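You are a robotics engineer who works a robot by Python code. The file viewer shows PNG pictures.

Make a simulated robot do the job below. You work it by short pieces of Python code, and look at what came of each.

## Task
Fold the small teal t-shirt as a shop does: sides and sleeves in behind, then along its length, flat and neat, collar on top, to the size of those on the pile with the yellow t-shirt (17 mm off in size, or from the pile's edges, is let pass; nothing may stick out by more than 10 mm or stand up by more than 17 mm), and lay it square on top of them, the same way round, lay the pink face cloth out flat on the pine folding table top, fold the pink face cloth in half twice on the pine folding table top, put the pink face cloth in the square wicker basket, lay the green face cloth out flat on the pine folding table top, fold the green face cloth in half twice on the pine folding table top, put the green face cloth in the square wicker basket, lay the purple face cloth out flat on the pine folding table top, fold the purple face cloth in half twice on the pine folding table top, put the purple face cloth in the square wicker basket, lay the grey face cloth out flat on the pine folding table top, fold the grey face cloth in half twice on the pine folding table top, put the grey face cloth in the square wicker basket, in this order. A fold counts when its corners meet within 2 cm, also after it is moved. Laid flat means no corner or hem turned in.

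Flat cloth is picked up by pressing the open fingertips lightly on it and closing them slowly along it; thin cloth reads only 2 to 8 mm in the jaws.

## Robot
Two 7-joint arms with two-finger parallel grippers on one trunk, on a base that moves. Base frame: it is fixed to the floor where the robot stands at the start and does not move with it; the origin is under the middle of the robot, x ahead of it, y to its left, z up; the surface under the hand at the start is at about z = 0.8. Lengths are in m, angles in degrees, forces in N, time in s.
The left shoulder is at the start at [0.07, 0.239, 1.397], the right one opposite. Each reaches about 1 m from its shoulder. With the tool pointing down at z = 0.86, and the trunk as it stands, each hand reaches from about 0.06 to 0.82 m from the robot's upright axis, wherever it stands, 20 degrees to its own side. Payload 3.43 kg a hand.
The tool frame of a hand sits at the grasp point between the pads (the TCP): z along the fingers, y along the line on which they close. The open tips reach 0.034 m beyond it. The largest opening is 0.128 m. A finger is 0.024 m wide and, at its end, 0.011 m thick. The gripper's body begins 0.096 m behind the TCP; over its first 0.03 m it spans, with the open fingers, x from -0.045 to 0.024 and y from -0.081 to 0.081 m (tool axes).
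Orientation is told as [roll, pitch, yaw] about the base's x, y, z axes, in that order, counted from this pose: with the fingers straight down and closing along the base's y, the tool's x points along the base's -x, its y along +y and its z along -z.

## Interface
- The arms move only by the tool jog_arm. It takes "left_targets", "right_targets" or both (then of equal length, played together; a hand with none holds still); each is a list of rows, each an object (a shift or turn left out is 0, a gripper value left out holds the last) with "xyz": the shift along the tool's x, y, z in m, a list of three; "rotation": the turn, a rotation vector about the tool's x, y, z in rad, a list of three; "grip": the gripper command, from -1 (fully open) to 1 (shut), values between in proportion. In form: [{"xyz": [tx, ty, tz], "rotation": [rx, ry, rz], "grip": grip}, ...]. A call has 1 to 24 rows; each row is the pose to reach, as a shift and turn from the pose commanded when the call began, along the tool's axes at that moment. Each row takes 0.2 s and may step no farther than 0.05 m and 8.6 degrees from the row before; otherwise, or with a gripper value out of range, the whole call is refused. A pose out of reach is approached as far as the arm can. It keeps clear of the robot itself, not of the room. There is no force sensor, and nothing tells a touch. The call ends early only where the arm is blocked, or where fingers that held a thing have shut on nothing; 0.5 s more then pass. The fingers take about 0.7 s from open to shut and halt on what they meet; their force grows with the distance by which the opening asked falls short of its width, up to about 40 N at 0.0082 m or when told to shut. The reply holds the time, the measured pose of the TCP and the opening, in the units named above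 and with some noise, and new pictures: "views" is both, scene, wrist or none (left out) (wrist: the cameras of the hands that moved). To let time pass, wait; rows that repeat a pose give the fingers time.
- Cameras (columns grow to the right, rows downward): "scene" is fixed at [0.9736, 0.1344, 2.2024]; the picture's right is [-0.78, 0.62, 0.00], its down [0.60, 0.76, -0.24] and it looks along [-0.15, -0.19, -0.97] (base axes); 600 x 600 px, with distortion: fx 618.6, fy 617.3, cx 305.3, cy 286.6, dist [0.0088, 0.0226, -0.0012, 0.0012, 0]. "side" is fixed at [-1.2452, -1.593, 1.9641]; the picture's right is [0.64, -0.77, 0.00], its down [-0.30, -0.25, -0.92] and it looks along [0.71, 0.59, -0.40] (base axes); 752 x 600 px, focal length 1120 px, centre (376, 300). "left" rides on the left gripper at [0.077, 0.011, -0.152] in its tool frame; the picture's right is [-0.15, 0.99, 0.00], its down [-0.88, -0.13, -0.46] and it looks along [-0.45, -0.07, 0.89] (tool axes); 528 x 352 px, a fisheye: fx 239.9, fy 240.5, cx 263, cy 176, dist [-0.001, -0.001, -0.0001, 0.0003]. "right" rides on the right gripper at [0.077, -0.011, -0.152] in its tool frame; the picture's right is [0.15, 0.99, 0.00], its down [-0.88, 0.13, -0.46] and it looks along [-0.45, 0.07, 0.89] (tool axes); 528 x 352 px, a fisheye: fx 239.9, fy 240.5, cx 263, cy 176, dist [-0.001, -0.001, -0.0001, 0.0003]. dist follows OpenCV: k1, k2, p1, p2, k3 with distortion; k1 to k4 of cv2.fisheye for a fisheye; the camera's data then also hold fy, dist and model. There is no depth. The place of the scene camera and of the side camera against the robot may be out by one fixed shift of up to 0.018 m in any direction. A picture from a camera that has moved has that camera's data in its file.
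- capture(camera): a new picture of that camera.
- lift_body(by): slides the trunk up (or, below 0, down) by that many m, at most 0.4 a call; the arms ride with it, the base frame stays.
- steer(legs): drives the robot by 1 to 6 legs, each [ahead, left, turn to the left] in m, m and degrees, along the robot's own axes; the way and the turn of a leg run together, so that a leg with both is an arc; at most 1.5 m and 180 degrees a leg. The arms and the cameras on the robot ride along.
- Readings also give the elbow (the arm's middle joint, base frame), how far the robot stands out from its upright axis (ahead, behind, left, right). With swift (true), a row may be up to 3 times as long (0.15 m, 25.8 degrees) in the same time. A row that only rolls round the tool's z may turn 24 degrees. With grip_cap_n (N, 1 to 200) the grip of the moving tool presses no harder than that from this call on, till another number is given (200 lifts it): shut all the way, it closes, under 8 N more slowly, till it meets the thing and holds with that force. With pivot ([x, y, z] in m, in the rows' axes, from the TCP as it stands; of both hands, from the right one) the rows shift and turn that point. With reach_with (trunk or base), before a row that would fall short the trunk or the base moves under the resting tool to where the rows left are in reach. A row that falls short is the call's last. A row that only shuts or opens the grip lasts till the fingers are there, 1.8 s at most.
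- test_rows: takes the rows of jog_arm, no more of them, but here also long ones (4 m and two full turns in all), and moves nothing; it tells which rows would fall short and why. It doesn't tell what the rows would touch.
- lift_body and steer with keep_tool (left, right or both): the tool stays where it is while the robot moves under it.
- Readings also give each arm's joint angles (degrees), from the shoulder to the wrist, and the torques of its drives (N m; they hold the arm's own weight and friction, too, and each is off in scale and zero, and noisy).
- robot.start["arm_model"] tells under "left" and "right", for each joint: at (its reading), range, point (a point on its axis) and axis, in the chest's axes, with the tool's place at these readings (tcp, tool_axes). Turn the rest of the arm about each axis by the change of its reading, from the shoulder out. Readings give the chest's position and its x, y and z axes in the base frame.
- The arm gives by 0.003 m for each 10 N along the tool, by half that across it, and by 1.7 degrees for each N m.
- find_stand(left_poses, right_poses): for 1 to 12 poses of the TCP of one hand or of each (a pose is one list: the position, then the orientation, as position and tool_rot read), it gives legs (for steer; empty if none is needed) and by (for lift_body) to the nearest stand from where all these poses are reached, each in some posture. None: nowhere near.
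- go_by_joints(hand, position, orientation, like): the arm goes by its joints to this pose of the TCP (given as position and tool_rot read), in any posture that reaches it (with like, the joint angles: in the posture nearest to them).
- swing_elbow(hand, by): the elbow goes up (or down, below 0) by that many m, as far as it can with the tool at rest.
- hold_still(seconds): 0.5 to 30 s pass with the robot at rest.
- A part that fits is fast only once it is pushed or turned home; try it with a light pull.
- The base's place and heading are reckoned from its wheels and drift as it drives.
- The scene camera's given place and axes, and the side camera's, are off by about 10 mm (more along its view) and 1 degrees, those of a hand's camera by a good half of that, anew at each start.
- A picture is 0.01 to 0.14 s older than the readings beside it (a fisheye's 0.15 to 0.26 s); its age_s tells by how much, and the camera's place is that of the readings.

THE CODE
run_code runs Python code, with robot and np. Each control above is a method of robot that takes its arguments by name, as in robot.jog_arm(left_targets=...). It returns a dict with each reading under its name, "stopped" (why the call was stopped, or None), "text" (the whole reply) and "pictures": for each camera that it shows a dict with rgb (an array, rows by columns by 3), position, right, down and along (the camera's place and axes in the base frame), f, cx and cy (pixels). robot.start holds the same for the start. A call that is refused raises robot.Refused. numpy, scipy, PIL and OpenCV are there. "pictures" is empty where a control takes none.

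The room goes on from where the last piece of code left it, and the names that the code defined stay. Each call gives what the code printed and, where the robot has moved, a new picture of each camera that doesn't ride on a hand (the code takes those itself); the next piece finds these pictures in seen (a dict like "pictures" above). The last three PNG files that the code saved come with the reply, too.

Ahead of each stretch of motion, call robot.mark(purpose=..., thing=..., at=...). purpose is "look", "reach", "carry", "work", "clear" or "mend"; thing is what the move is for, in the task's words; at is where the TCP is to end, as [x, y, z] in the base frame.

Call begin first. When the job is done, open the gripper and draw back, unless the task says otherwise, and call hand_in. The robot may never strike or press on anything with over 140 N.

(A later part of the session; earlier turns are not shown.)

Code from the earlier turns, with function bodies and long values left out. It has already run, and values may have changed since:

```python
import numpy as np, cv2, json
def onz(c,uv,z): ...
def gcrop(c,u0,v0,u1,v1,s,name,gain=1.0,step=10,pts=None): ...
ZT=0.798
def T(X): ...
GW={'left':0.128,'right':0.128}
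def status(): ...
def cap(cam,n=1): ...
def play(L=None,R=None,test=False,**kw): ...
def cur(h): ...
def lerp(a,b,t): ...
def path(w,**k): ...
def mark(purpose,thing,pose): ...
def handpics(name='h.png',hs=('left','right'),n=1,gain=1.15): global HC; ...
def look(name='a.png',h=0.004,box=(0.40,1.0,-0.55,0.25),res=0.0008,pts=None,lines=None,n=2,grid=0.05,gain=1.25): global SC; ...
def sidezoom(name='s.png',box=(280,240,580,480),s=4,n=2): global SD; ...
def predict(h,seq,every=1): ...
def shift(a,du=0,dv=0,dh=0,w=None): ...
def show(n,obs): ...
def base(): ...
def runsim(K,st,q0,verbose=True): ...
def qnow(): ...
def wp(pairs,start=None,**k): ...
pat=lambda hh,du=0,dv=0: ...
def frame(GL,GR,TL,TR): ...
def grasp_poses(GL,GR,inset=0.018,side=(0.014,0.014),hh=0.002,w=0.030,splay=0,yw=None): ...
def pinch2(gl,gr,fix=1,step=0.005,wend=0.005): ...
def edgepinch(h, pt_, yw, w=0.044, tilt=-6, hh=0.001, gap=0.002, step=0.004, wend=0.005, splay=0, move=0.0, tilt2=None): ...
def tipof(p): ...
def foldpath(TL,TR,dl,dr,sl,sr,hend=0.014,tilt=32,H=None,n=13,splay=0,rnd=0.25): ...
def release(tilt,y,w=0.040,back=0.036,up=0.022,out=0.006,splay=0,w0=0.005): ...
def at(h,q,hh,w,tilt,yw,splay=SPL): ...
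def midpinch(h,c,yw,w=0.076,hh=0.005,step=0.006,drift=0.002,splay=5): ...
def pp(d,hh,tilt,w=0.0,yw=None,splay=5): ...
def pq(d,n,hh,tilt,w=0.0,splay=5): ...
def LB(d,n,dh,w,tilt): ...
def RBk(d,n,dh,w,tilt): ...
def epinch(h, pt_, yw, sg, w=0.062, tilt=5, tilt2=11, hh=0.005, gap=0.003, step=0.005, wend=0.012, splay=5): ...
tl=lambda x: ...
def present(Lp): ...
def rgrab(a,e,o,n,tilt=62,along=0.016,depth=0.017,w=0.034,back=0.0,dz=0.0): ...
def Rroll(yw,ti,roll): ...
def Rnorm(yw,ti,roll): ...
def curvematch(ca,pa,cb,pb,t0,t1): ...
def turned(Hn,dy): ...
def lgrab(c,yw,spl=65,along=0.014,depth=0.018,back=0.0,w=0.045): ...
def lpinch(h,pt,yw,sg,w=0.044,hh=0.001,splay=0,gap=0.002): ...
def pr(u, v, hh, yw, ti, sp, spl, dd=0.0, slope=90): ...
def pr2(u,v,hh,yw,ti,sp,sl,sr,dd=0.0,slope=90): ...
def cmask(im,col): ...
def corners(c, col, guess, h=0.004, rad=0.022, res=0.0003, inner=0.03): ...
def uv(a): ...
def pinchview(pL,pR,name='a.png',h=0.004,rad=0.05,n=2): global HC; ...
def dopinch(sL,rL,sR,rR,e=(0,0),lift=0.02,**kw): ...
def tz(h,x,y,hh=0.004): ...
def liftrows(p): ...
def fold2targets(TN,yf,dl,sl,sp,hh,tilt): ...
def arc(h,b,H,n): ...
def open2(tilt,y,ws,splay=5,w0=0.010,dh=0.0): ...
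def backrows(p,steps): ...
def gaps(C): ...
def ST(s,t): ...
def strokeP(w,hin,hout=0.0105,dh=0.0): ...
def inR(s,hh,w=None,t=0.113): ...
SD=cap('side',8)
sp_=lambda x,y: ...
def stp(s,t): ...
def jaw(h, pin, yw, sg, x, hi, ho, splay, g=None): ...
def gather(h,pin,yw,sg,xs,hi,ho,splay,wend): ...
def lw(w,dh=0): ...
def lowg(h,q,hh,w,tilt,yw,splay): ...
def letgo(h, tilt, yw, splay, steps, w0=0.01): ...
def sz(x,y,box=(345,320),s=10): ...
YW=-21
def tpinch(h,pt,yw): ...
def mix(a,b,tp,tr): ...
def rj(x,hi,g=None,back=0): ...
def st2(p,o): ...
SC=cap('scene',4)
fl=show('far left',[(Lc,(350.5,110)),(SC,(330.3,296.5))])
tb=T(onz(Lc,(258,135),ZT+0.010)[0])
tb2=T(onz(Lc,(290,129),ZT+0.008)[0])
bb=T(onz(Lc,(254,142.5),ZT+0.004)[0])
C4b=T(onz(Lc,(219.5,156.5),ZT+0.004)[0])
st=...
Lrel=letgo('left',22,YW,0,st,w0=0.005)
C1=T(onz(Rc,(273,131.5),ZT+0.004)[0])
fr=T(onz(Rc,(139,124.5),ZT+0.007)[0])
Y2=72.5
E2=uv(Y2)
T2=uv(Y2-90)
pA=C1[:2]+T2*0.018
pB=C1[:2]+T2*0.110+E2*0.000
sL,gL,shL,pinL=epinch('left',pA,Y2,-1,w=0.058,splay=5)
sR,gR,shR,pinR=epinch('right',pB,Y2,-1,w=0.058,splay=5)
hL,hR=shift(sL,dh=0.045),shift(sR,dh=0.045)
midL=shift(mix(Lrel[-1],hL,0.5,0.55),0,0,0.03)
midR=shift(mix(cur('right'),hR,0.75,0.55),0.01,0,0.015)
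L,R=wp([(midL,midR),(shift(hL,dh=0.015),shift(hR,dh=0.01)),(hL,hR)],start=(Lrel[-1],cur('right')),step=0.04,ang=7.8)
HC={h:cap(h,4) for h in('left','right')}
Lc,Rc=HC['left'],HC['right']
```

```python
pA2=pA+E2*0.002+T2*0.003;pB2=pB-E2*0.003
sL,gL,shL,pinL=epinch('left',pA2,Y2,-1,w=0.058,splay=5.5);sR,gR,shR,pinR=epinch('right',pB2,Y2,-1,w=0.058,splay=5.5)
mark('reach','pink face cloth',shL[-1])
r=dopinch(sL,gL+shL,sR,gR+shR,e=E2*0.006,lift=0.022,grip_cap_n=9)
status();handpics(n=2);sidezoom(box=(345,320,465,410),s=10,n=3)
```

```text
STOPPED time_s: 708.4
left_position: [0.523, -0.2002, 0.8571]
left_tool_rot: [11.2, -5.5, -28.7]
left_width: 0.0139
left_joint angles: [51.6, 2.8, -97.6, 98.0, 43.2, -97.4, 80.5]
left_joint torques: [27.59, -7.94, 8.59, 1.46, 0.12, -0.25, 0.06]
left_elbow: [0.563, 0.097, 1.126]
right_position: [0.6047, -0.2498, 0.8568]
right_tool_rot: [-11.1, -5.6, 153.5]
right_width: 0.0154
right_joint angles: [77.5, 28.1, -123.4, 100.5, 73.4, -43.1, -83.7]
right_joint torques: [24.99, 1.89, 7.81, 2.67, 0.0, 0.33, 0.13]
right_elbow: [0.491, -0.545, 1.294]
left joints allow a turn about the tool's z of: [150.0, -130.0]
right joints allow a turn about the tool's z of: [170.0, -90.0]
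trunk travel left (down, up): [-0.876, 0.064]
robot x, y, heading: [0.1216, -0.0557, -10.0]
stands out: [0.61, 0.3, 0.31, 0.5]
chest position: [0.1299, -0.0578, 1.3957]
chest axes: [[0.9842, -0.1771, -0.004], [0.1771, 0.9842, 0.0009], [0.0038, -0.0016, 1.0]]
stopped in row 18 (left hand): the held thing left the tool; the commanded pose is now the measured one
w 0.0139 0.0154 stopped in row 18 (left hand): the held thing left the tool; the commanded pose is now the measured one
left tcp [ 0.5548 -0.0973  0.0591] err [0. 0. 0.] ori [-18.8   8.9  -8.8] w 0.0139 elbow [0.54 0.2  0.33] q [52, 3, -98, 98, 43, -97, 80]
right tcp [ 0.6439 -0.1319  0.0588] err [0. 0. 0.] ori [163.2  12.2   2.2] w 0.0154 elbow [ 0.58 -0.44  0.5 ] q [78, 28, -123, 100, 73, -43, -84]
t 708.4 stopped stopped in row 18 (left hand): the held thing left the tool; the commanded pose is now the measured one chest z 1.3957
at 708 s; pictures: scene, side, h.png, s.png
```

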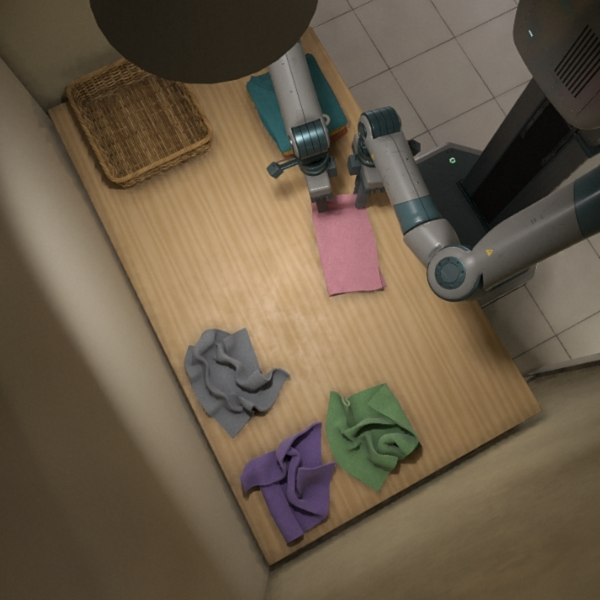

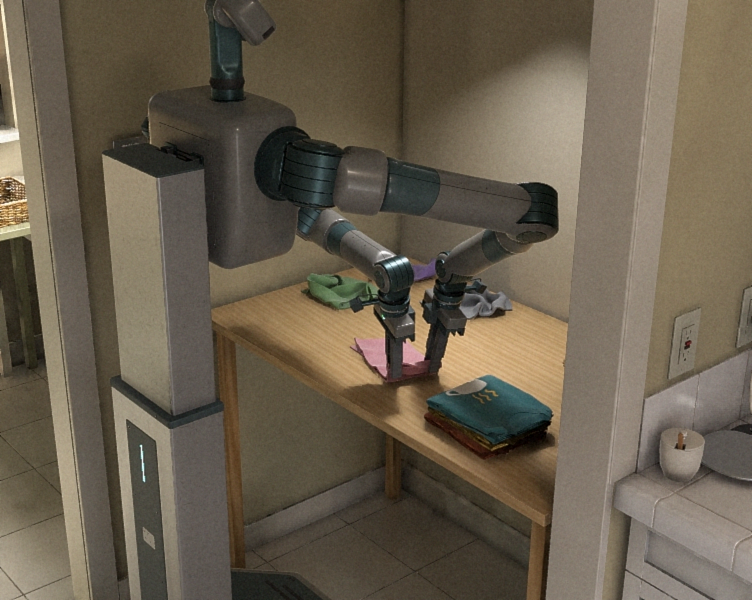

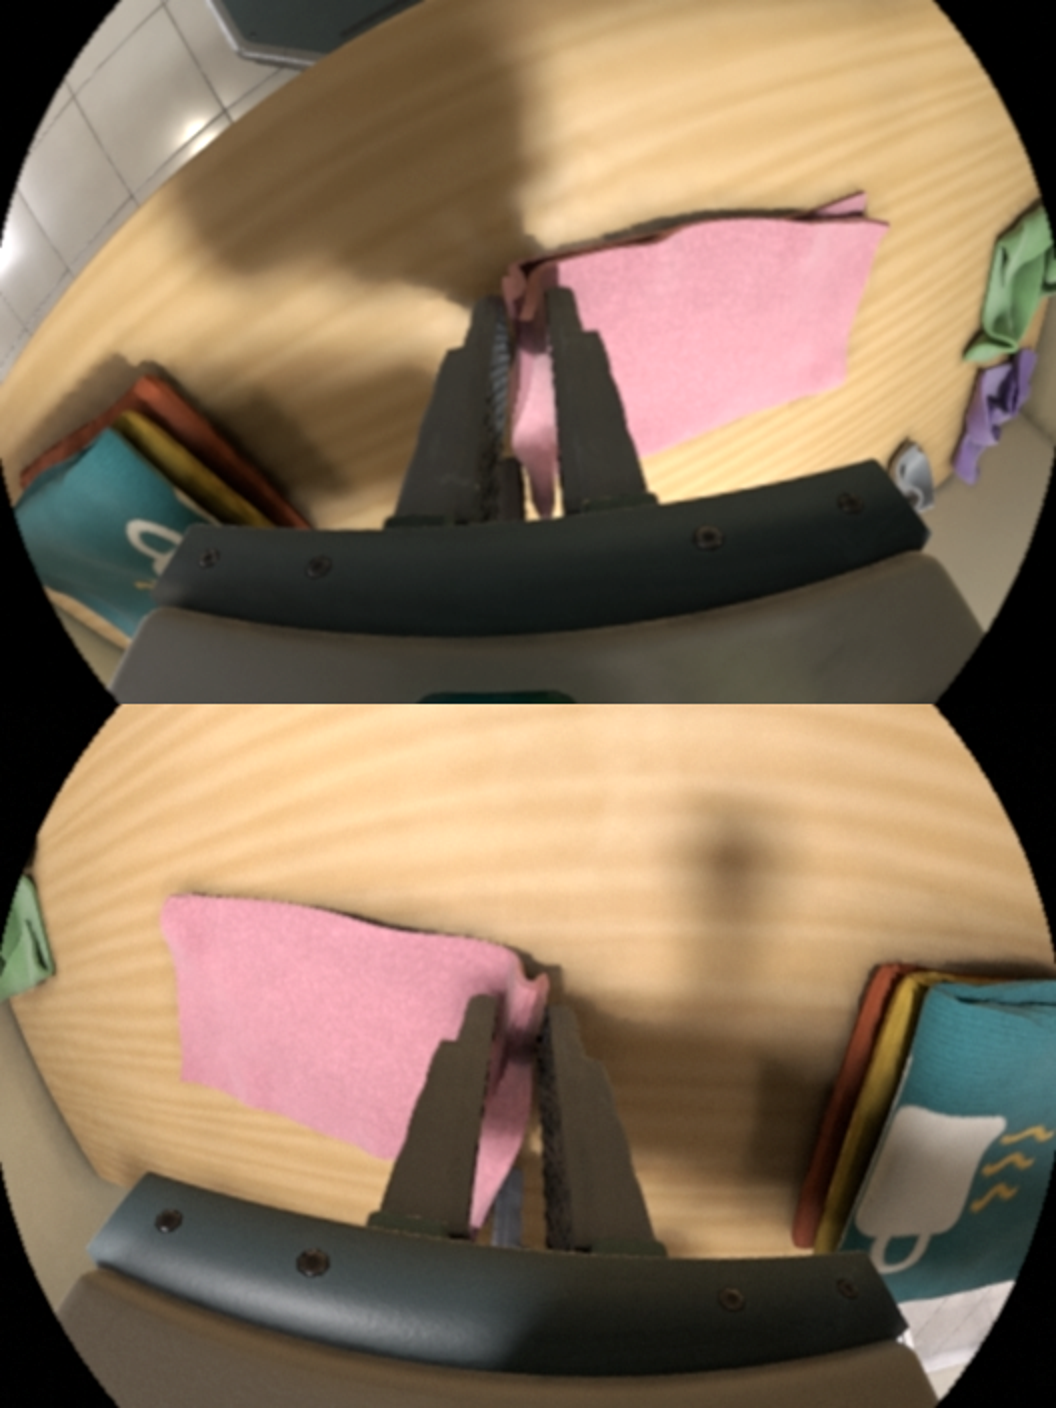

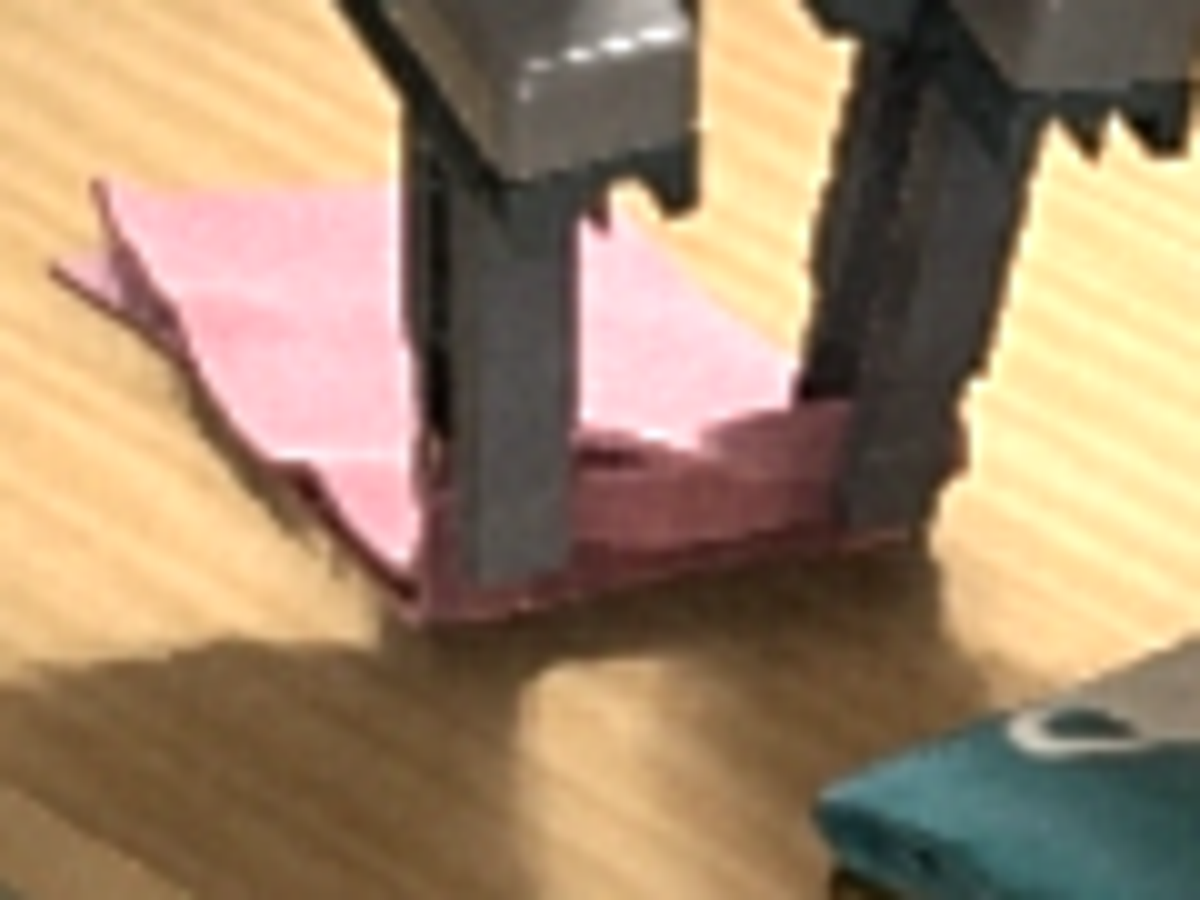

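```python
GW['left']=GW['right']=0.0
C4=np.array([0.6012,0.1145,0.003]);YF=74
def f2t(C,yf,ds,tl,sp,hh,tilt,splay=5.5):
    a=C[:2]-uv(yf)*ds+uv(yf-90)*tl;return at('left',a,hh,0,tilt,yf,splay),at('right',a+uv(yf-90)*sp,hh,0,tilt,yf,splay)
sp2=np.linalg.norm(tipof(cur('left'))-tipof(cur('right')));print(sp2)
eL,eR=f2t(C4,YF,0.052,0.021,sp2,0.040,-18)
L=arc('left',eL,0.045,10);R=arc('right',eR,0.045,10)
print(np.array([tipof(p) for p in L]).round(3));predict('left',L);predict('right',R)
mark('work','pink face cloth',eL)
r=play(L,R);status();handpics(n=2);sidezoom(box=(335,310,455,400),s=10,n=3)
```

```text
0.08889309876497109
[[ 0.565 -0.077  0.04 ]
 [ 0.569 -0.062  0.053]
 [ 0.574 -0.047  0.065]
 [ 0.579 -0.032  0.074]
 [ 0.584 -0.017  0.078]
 [ 0.588 -0.002  0.076]
 [ 0.593  0.013  0.07 ]
 [ 0.598  0.029  0.061]
 [ 0.602  0.044  0.051]
 [ 0.607  0.059  0.04 ]]
left elbow v range 0.23 0.45 h min 0.33 end [0.48 0.45 0.37] q [49, 38, -85, 109, 59, -63, 55] res 0.0
right elbow v range -0.42 -0.15 h min 0.47 end [ 0.6  -0.15  0.47] q [74, -12, -122, 52, 99, -77, -97] res 0.0001
left tcp [0.606  0.0703 0.0721] err [-0.8  0.6 -0.1] ori [-14.7 -19.2  -0.7] w 0.0081 elbow [0.48 0.45 0.36] q [48, 38, -84, 110, 57, -64, 56]
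right tcp [0.6984 0.0453 0.072 ] err [-0.2  1.9 -0.2] ori [161.5 -15.7  10.3] w 0.0096 elbow [ 0.6  -0.15  0.47] q [75, -12, -121, 54, 97, -77, -95]
t 711.7 stopped None chest z 1.3964
at 712 s; pictures: scene, side, h.png, s.png
```

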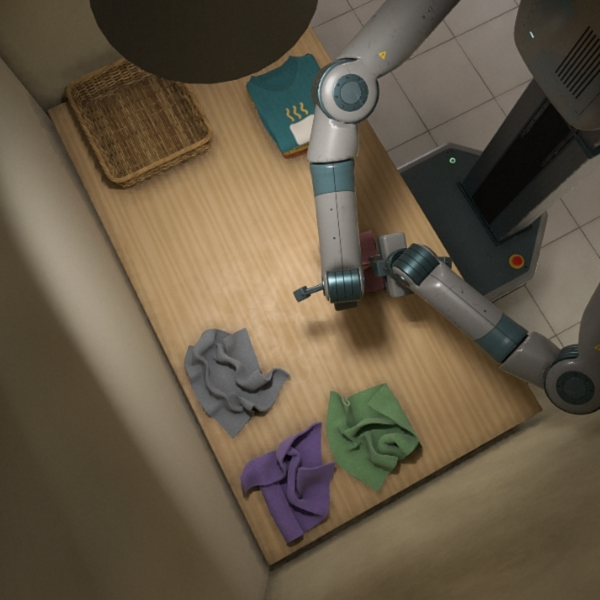

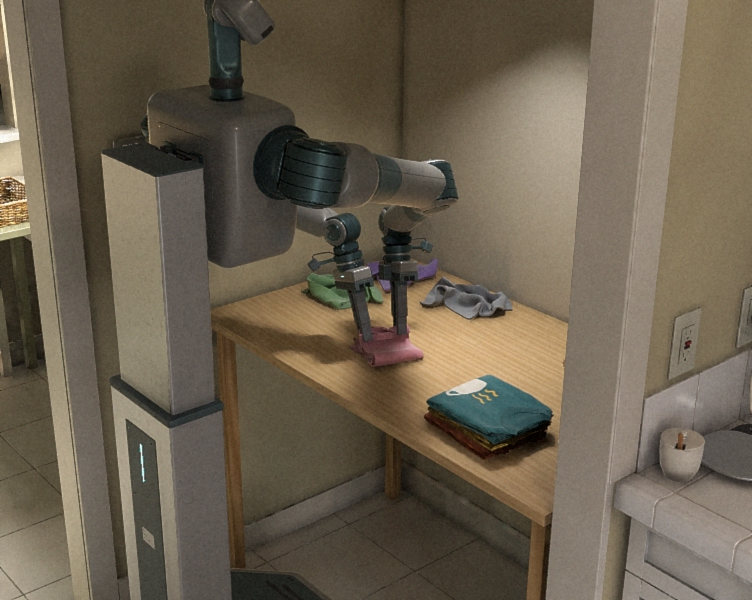

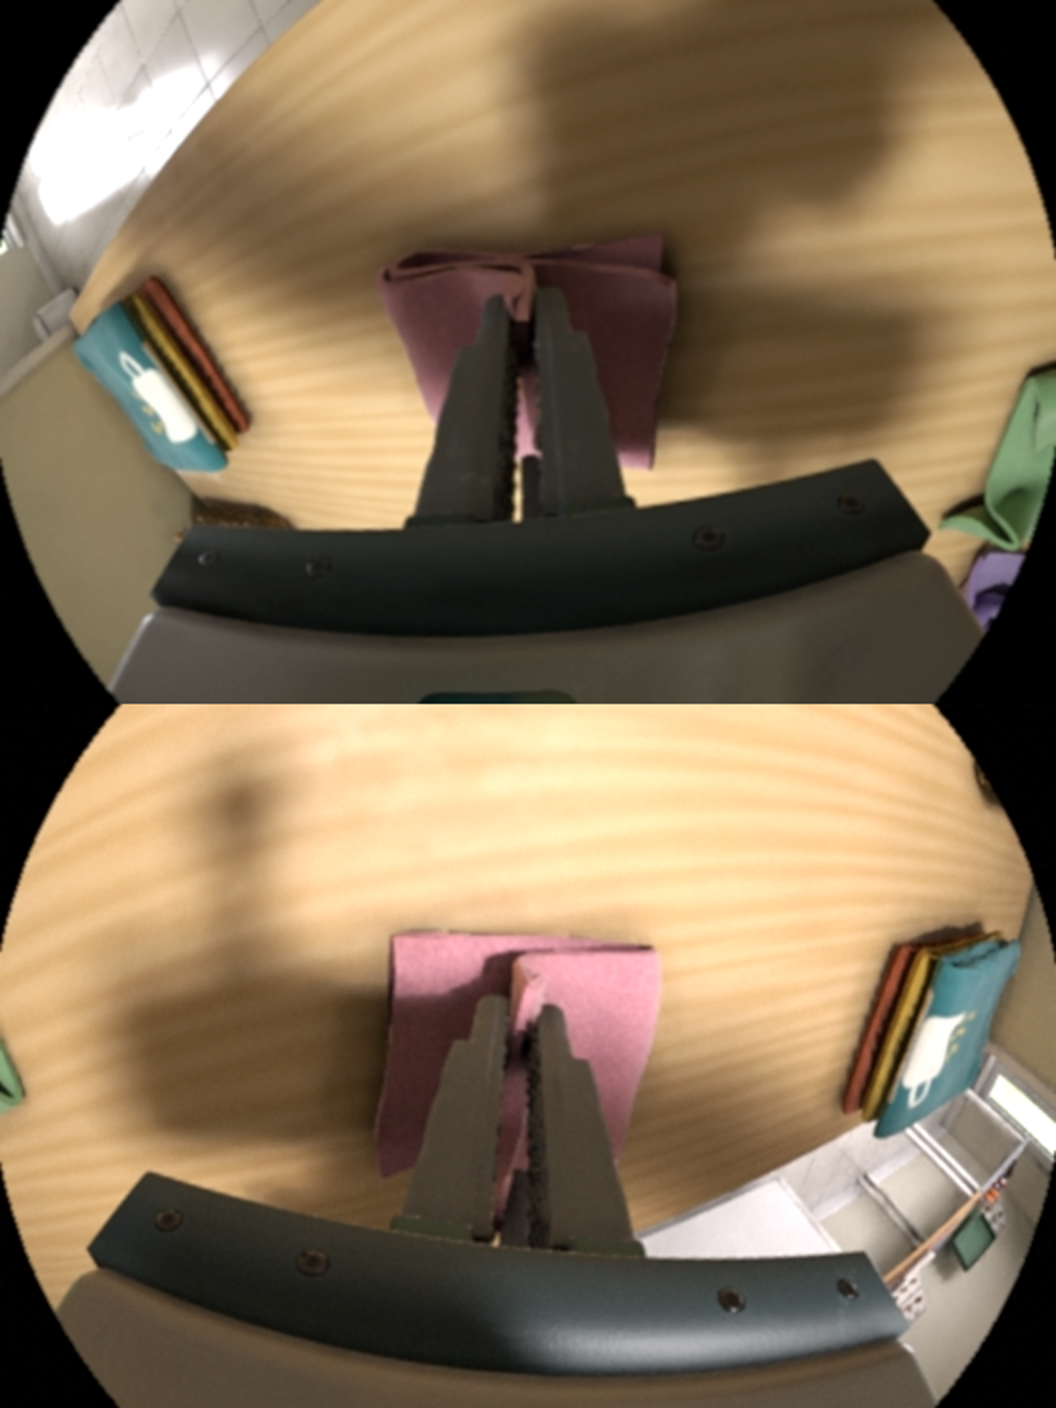

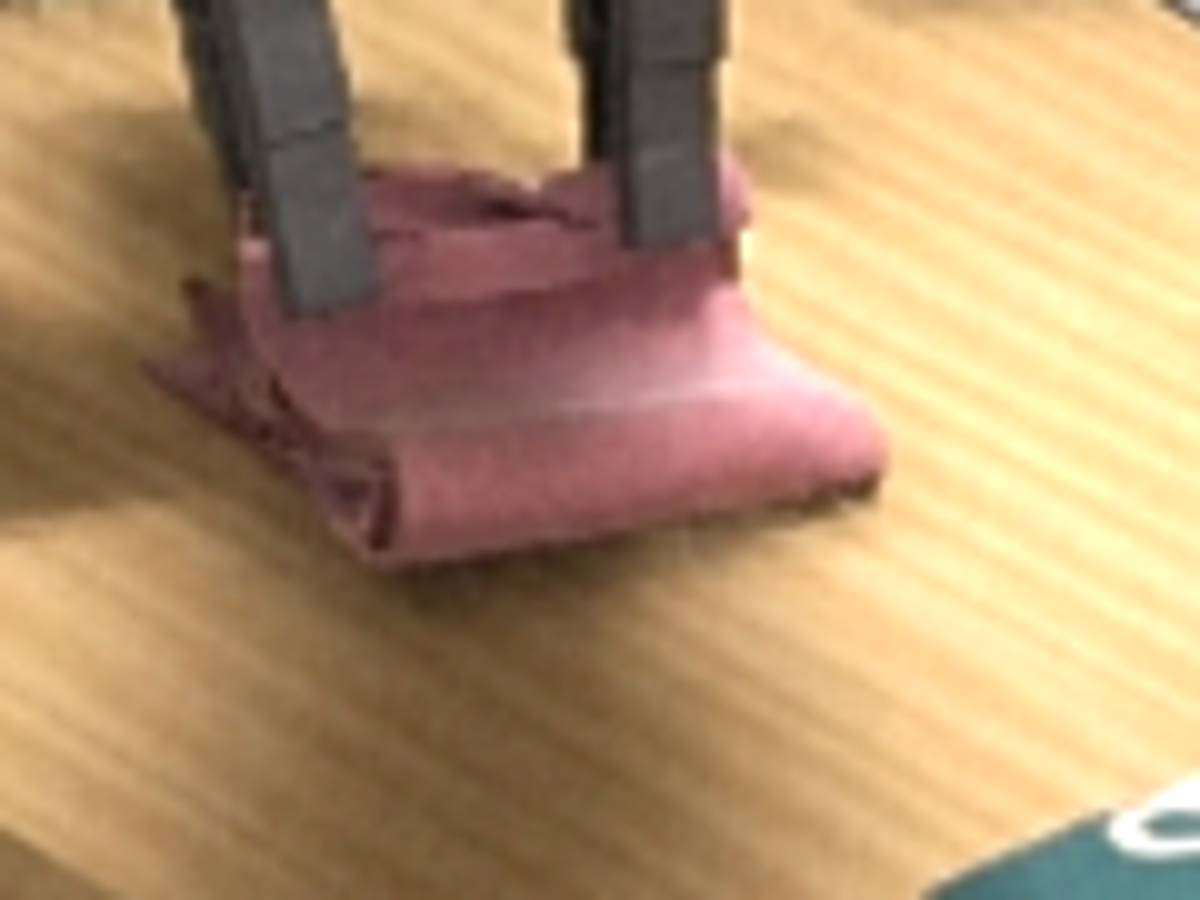

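```python
HC={h:cap(h,4) for h in('left','right')};Lc,Rc=HC['left'],HC['right']
gcrop(Lc,180,105,350,240,8,'l.png',2.0,10);gcrop(Rc,180,105,340,245,8,'r.png',1.4,10)
```

```text
at 712 s; pictures: l.png, r.png
```

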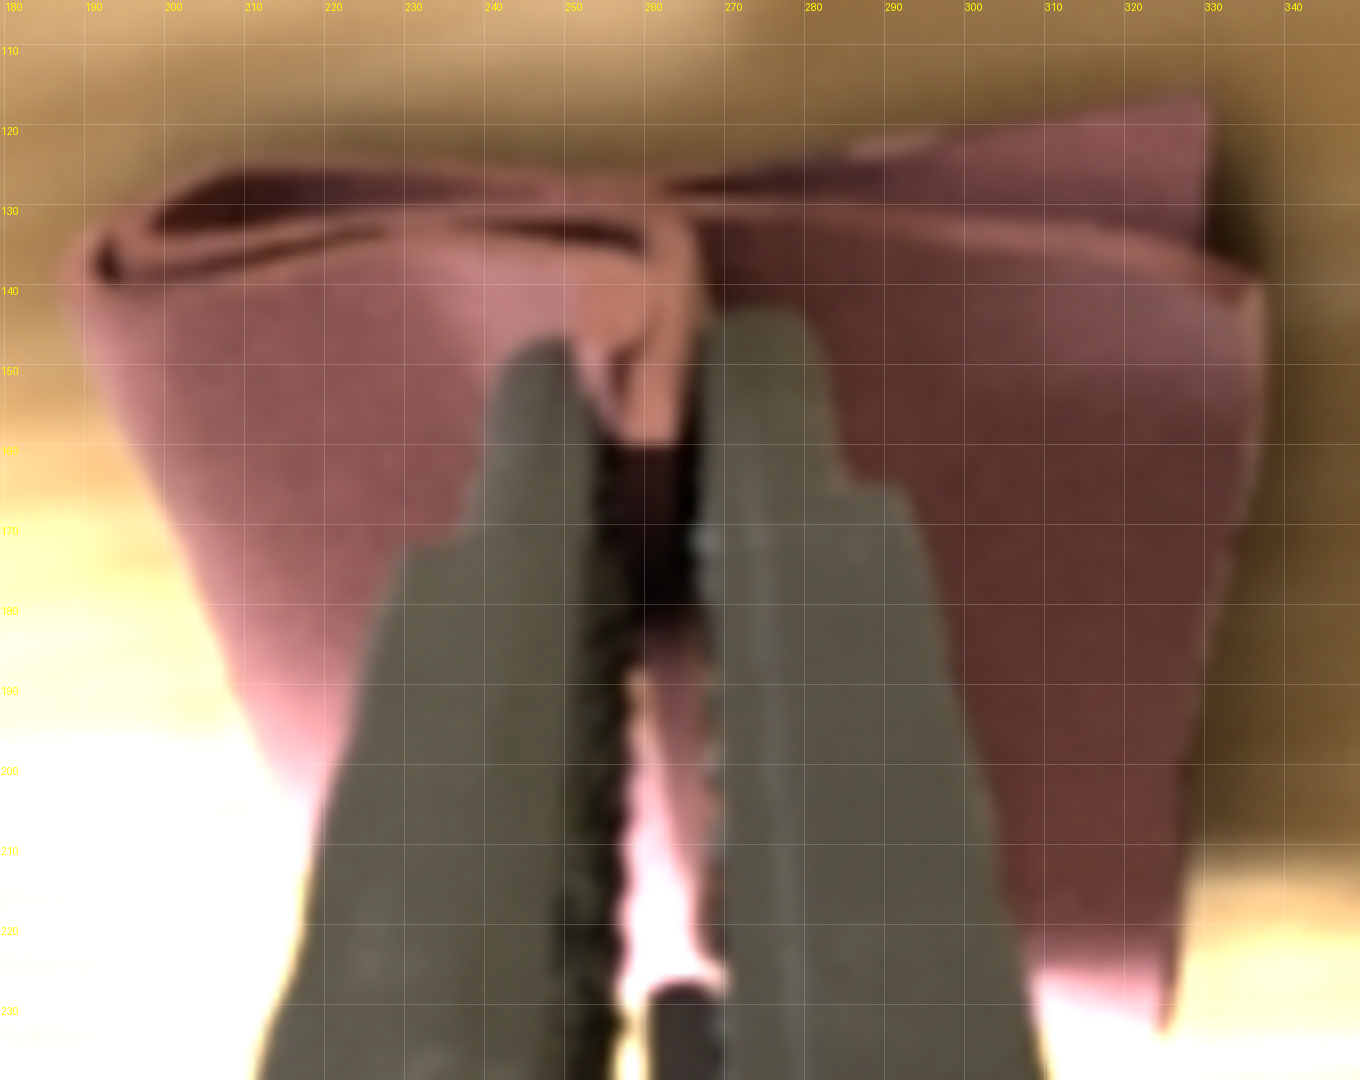

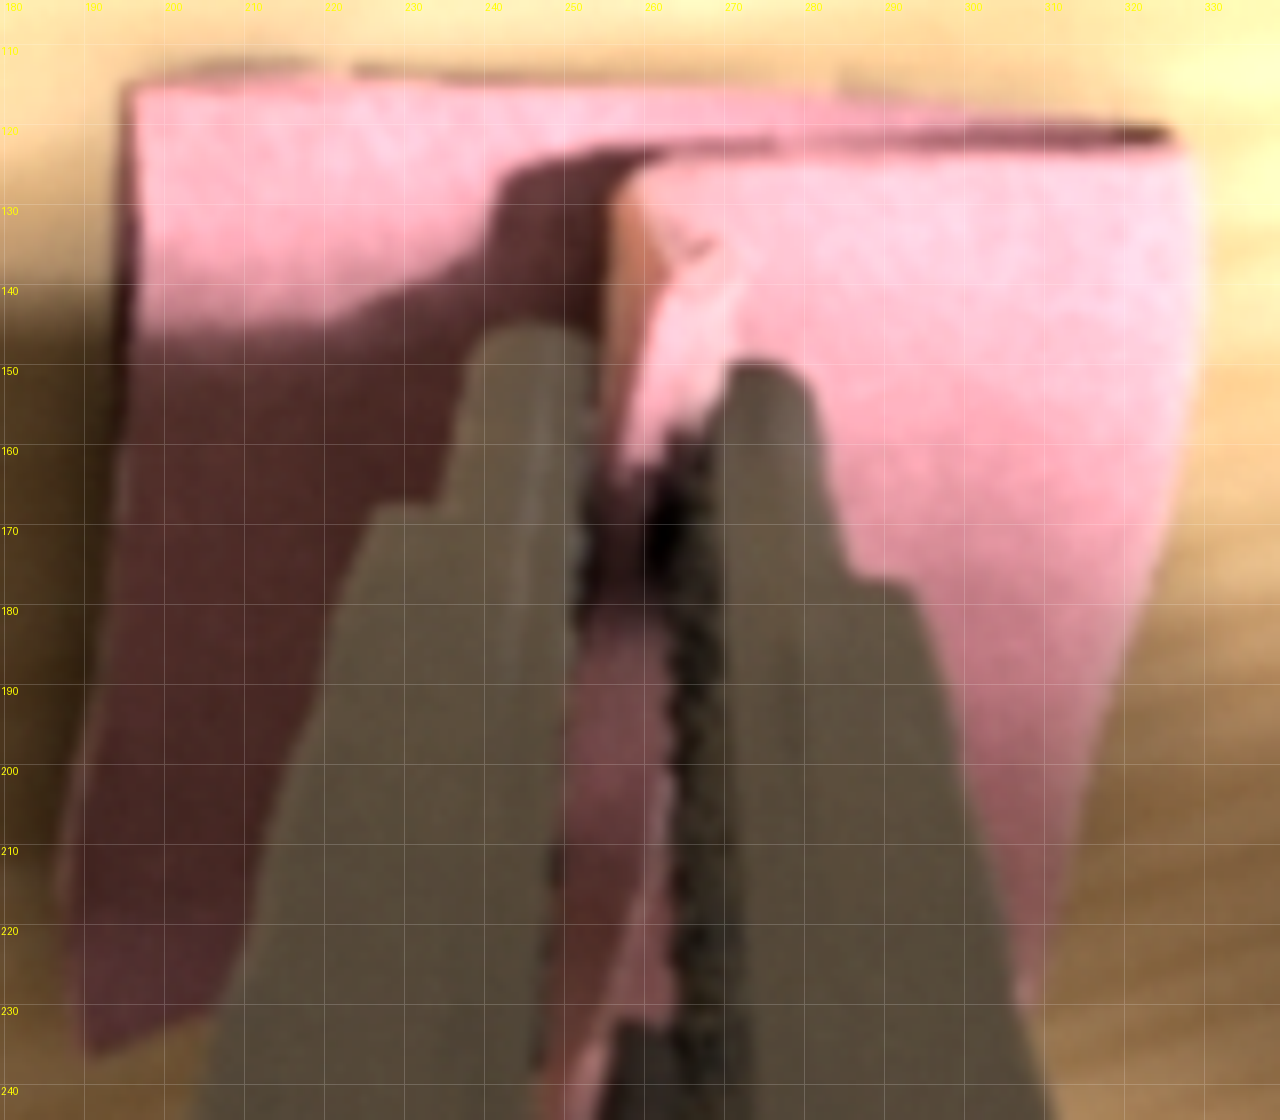

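```python
sz=lambda x,y,box=(335,310),s=10:(box[0]+x/s-0.5,box[1]+y/s-0.5)
C4=show('c4',[(Lc,(331,116.5)),(SD,sz(146,366))]);C4=T(onz(Lc,(331,116.5),ZT+0.003)[0]);print(C4)
C3=show('c3',[(Lc,(337,141)),(Rc,(190,236.5)),(SD,sz(188,282))])
fl=show('fl',[(Lc,(325.5,233)),(Rc,(195,114.5))])
ap=show('fold apex near',[(Lc,(188,138)),(SD,sz(397,490))])
apf=show('fold apex far',[(Rc,(328,122.5)),(SD,sz(888,455))])
E2=uv(YF);T2=uv(YF-90)
def st2(p,o): d=p[:2]-o[:2];return np.round([d@E2,d@T2,p[2]],4)
for n,p in(('c3',C3),('fl',fl),('apex',ap),('apexfar',apf),('tipL',tipof(cur('left'))),('tipR',tipof(cur('right')))): print(n,st2(p,C4))
for px,hh in(((264,130),0.032),((261,159),0.06),((230,131),0.018),((230,125.5),0.004)): print(px,st2(T(onz(Lc,px,ZT+hh)[0]),C4))
for px,hh in(((258,127),0.033),((258,115),0.008),((300,124.5),0.018)): print(px,st2(T(onz(Rc,px,ZT+hh)[0]),C4))
```

```text
c4 [0.5994 0.1165 0.0032] [0.0009 0.0009]
[0.60034019 0.11597857 0.003     ]
c3 [0.6132 0.1164 0.022 ] [0.0023 0.002  0.0015]
fl [0.7319 0.0737 0.0083] [0.0006 0.0006]
fold apex near [ 0.5709 -0.0127  0.0277] [0.0011 0.0011]
fold apex far [ 0.695  -0.0462  0.0102] [0.001 0.001]
c3 [0.004  0.0123 0.022 ]
fl [-0.0043  0.1381  0.0083]
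apex [-0.1318  0.0071  0.0277]
apexfar [-0.1298  0.1357  0.0102]
tipL [-0.0532  0.0222  0.04  ]
tipR [-0.0532  0.1111  0.04  ]
(264, 130) [-0.0515  0.0004  0.032 ]
(261, 159) [-0.0466  0.0108  0.06  ]
(230, 131) [-0.09    0.0069  0.018 ]
(230, 125.5) [-0.0965  0.0071  0.004 ]
(258, 127) [-0.0515  0.1375  0.033 ]
(258, 115) [-0.0586  0.1387  0.008 ]
(300, 124.5) [-0.0954  0.1355  0.018 ]
at 712 s; pictures: none, as the robot has not moved
```

```python
eL,eR=f2t(C4,YF,0.034,0.0215,0.089,0.022,-20)
L=path([cur('left'),shift(lerp(cur('left'),eL,0.7),dh=0.003),eL],step=0.009);R=path([cur('right'),shift(lerp(cur('right'),eR,0.7),dh=0.003),eR],step=0.009)
def letgo2(h,pose,tilt,yw,splay,steps,w0=0.010):
    p,R,_=pose;sg=(-1 if h=='left' else 1)*(1 if tilt>=0 else -1);t=T(p+R@np.array([0,sg*w0/2,0.034]));e=-uv(yw)*np.sign(tilt)
    return [lowg(h,t[:2]+e*b,t[2]+dh,w,ti,yw,splay) for b,dh,w,ti in steps]
st=[(0.0,0.001,0.020,-20),(0.0,0.001,0.032,-20),(0.001,0.002,0.046,-20),(0.008,0.003,0.050,-20),(0.024,0.005,0.050,-18),(0.040,0.009,0.050,-15),(0.052,0.020,0.048,-11),(0.054,0.042,0.046,-7),(0.05,0.058,0.046,-4)]
L2=letgo2('left',eL,-20,YF,5.5,st);R2=letgo2('right',eR,-20,YF,5.5,st)
EL=predict('left',L+L2);ER=predict('right',R+R2);print(EL.round(2)[:,1])
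```

```text
left elbow v range 0.45 0.47 h min 0.36 end [0.5  0.45 0.39] q [55, 38, -87, 115, 54, -79, 62] res 0.0002
right elbow v range -0.18 -0.1 h min 0.44 end [ 0.62 -0.18  0.5 ] q [79, -7, -116, 64, 96, -67, -93] res 0.0002
[0.45 0.46 0.46 0.46 0.47 0.46 0.46 0.46 0.46 0.47 0.47 0.47 0.46 0.45]
at 712 s; pictures: none, as the robot has not moved
```

```python
eL,eR=f2t(C4,YF,0.034,0.0215,0.089,0.022,-17)
L=path([cur('left'),shift(lerp(cur('left'),eL,0.7),dh=0.003),eL],step=0.009);R=path([cur('right'),shift(lerp(cur('right'),eR,0.7),dh=0.003),eR],step=0.009)
st=[(0.0,0.001,0.020,-17),(0.0,0.001,0.032,-17),(0.001,0.002,0.046,-17),(0.008,0.003,0.050,-17),(0.024,0.005,0.050,-15),(0.040,0.009,0.050,-12),(0.052,0.020,0.048,-9),(0.054,0.042,0.046,-5),(0.05,0.058,0.046,-2)]
L2=letgo2('left',eL,-17,YF,5.5,st);R2=letgo2('right',eR,-17,YF,5.5,st)
predict('left',L+L2)
mark('work','pink face cloth',eL);r=play(L,R)
mark('clear','pink face cloth',L2[-1]);r=play(L2,R2)
status();HC={h:cap(h,4) for h in('left','right')};Lc,Rc=HC['left'],HC['right']
gcrop(Lc,150,75,320,215,8,'l.png',1.8,10);gcrop(Rc,200,80,370,225,8,'r.png',1.4,10);sidezoom(box=(335,310,455,400),s=10,n=3)
```

```text
left elbow v range 0.45 0.46 h min 0.36 end [0.51 0.45 0.39] q [55, 37, -87, 115, 53, -81, 64] res 0.0002
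left tcp [0.6171 0.109  0.1132] err [-0.5 -0.9  0. ] ori [-15.9  -3.8  -4.4] w 0.0473 elbow [0.51 0.45 0.39] q [55, 37, -87, 116, 53, -81, 64]
right tcp [0.7095 0.0833 0.1128] err [ 0.1 -0.4 -0.4] ori [163.7  -0.6   5.9] w 0.0473 elbow [ 0.62 -0.2   0.5 ] q [79, -5, -115, 68, 94, -66, -91]
t 716.2 stopped None chest z 1.3955
at 716 s; pictures: scene, side, l.png, r.png, s.png
```

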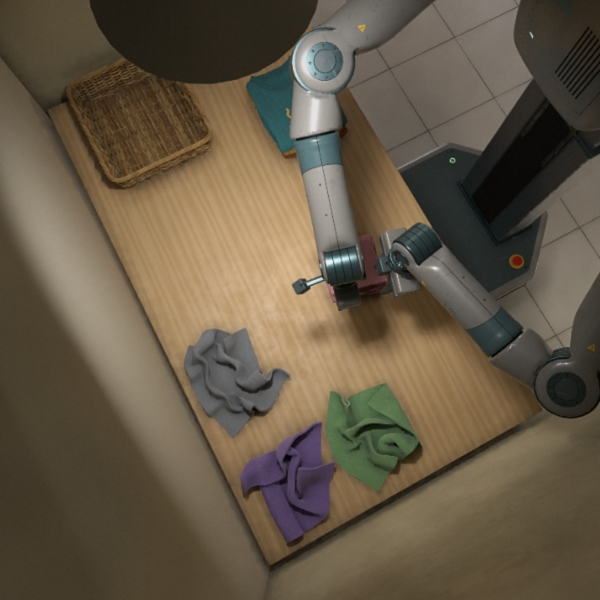

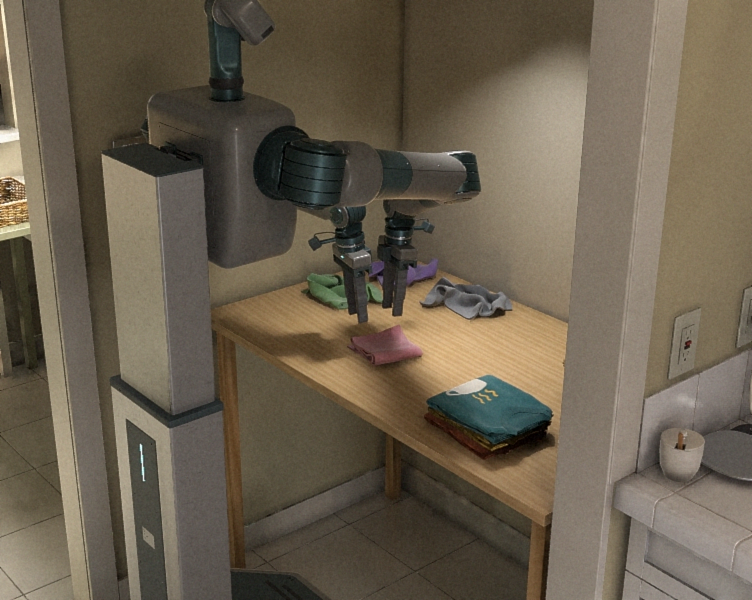

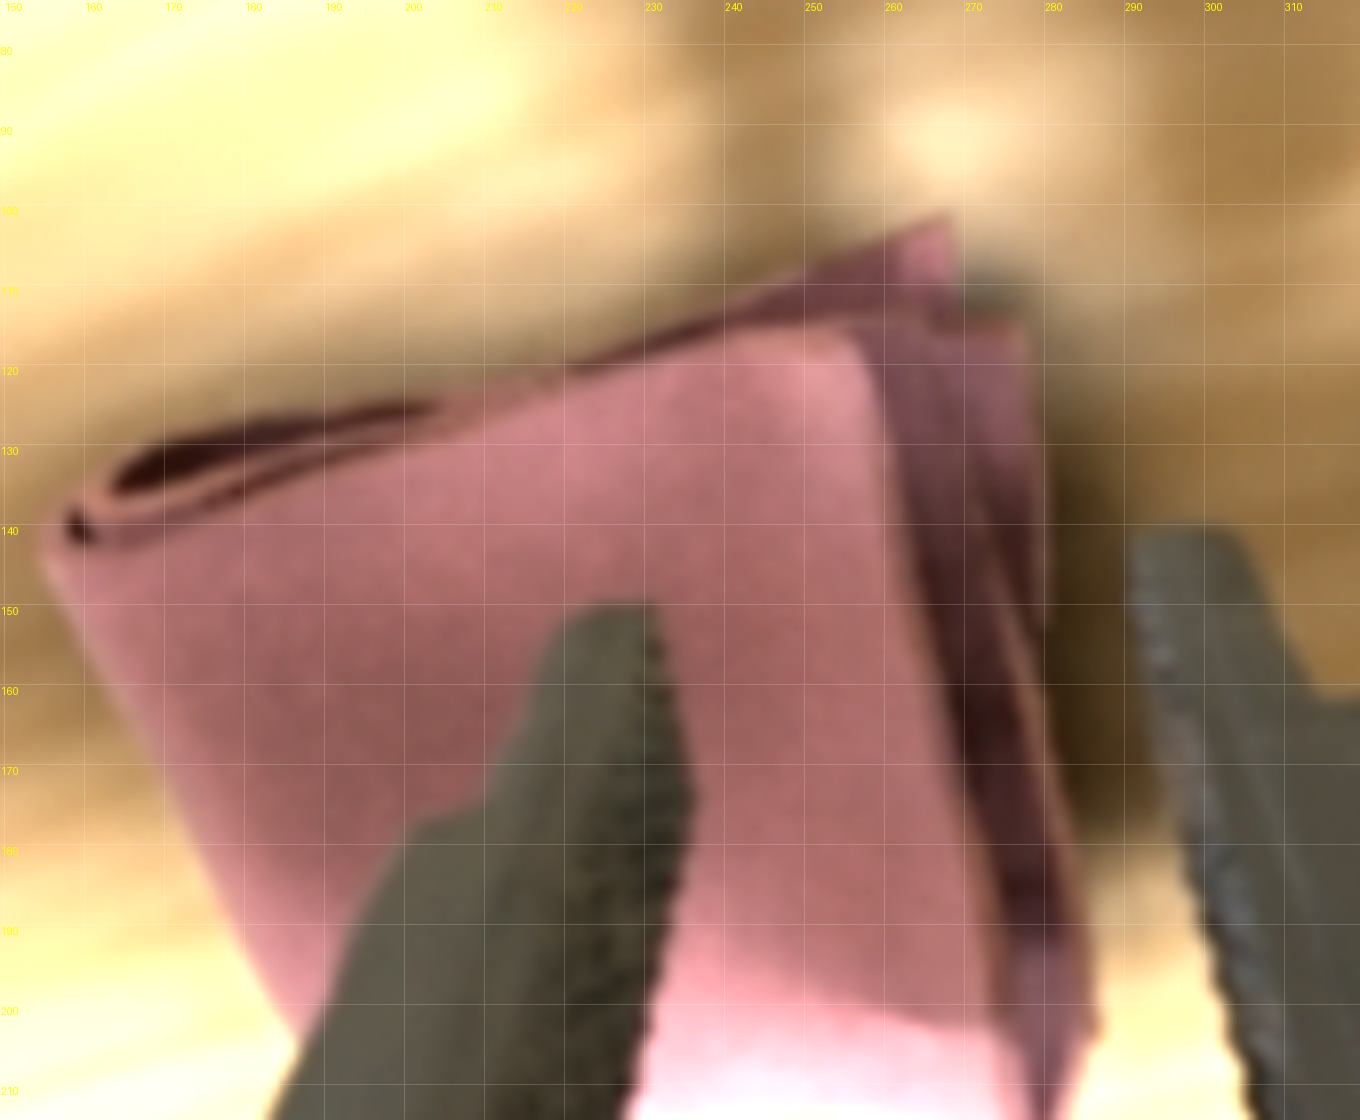

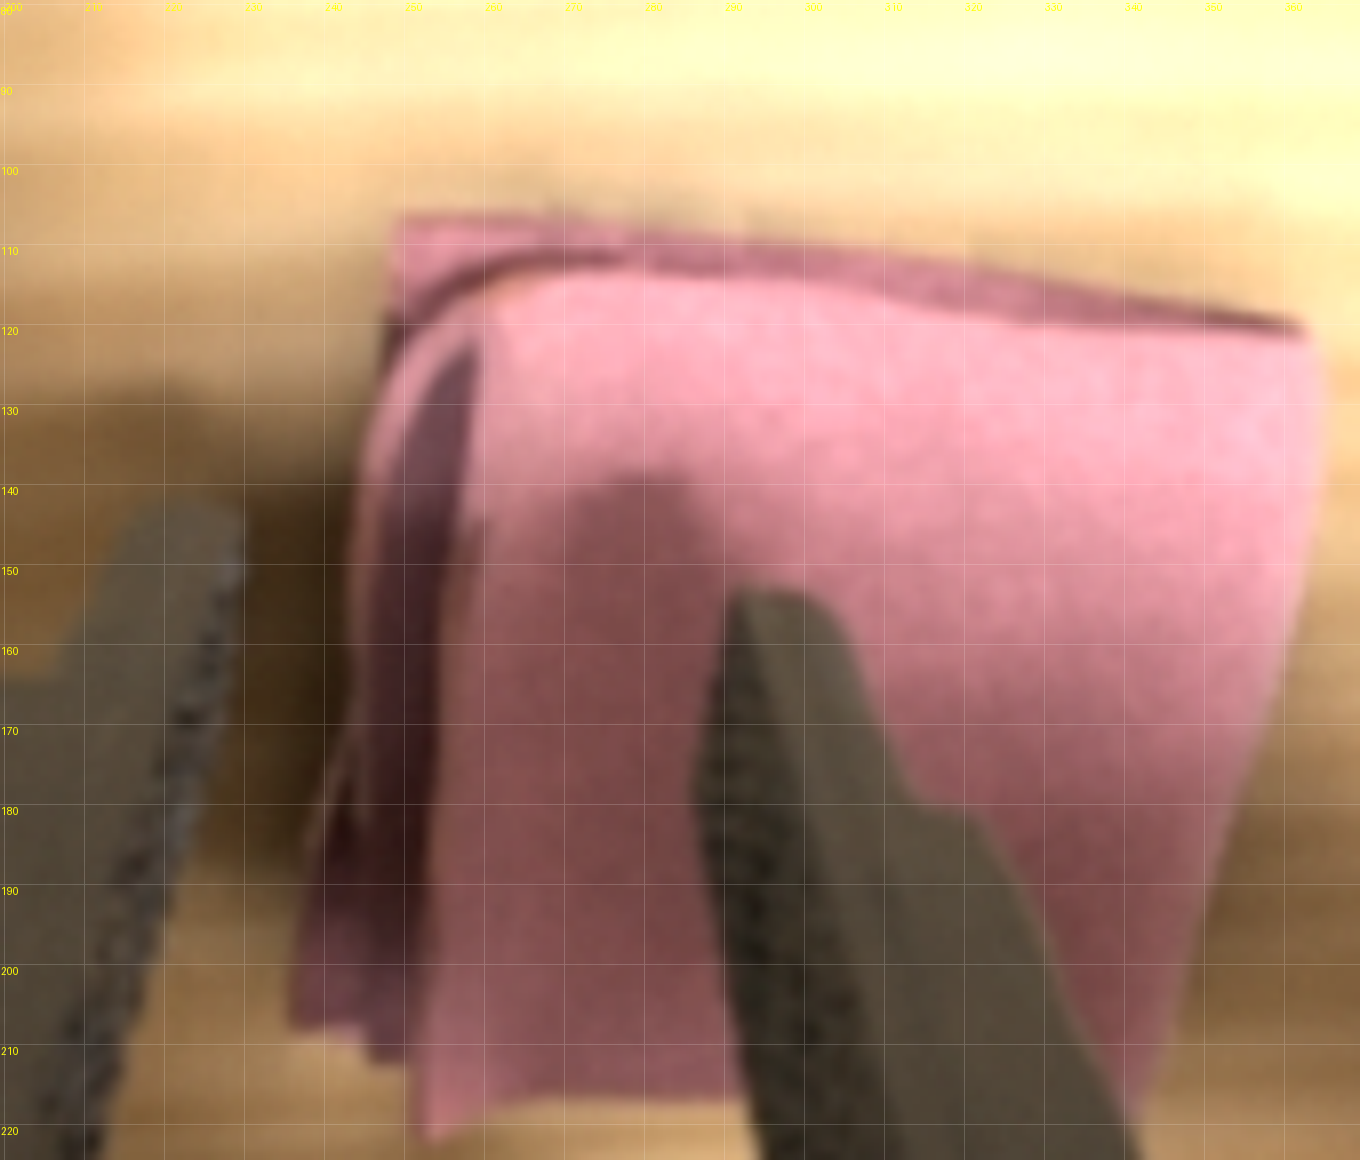

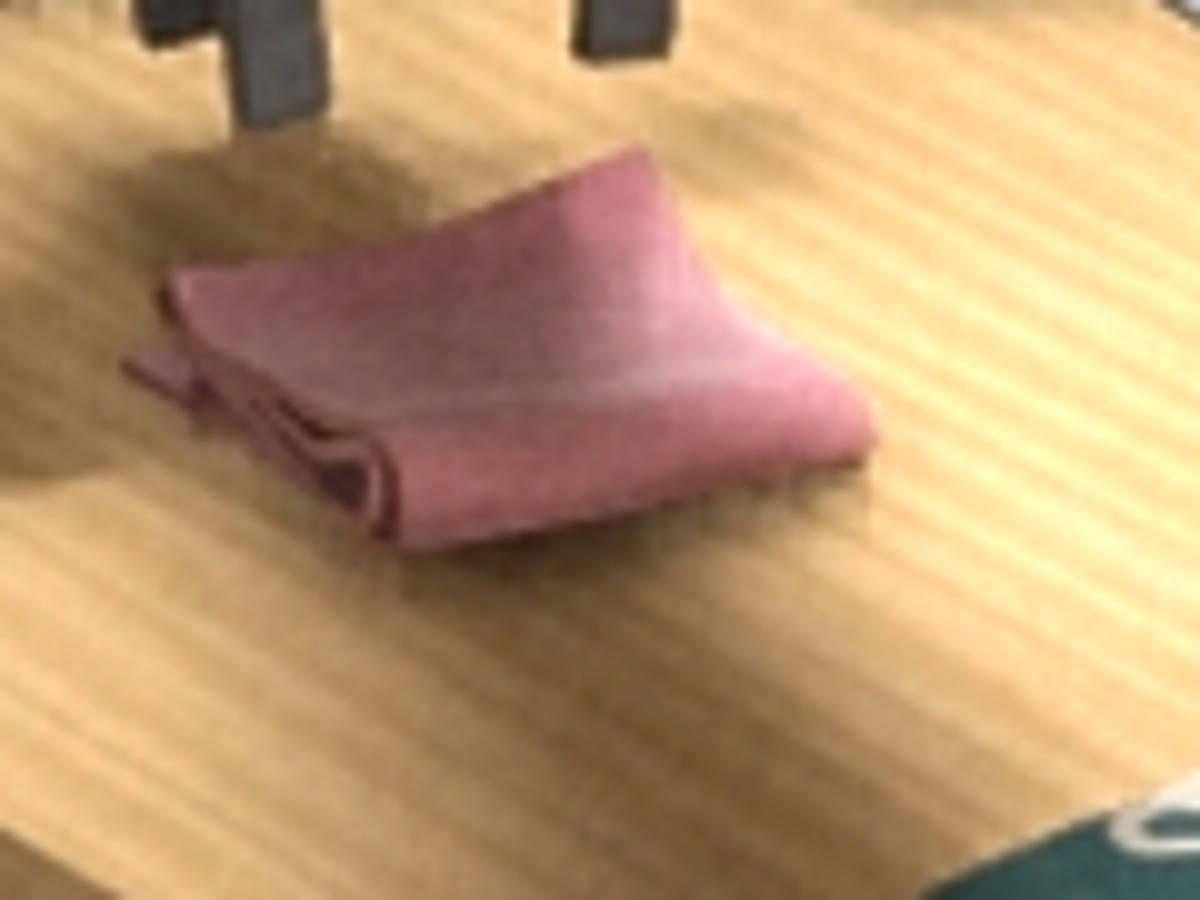

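```python
k1=show('bottom',[(Lc,(268.3,101.5)),(SD,sz(122,364))]);print(T(onz(Lc,(268.3,101.5),ZT+0.003)[0]))
k2=show('second',[(Lc,(277.7,114.5)),(Rc,(235.5,208.5))])
k3=show('third',[(Lc,(265,114.5)),(Rc,(245,212.3))])
k4=show('top',[(Lc,(256,116.5)),(Rc,(252.7,222.3)),(SD,sz(172,268))])
gaps({'k1':k1,'k2':k2,'k3':k3,'k4':k4})
for n,p in(('k2',k2),('k3',k3),('k4',k4)): print(n,st2(p,k1))
tl=show('loop top',[(Rc,(258.5,121)),(SD,sz(645,148))]);print(st2(tl,k1))
handpics()
```

```text
bottom [0.5962 0.1212 0.003 ] [0.0013 0.0013]
[0.59731995 0.12052609 0.003     ]
second [0.6097 0.1235 0.0174] [0.0019 0.0019]
third [0.6039 0.1122 0.0197] [0.0018 0.0018]
top [0.598  0.1048 0.0332] [0.0027 0.0031 0.0007]
k1 k2 xy 13.7 3d 19.8 | k1 k3 xy 11.8 3d 20.5 | k1 k4 xy 16.5 3d 34.5 | k2 k3 xy 12.7 3d 12.9 | k2 k4 xy 22.1 3d 27.2 | k3 k4 xy 9.5 3d 16.5 | 
k2 [0.006  0.0123 0.0174]
k3 [-0.0065  0.0098  0.0197]
k4 [-0.0153  0.0062  0.0332]
loop top [0.7247 0.0774 0.0384] [0.0003 0.0003]
[-0.0067  0.1356  0.0384]
at 716 s; pictures: h.png
```

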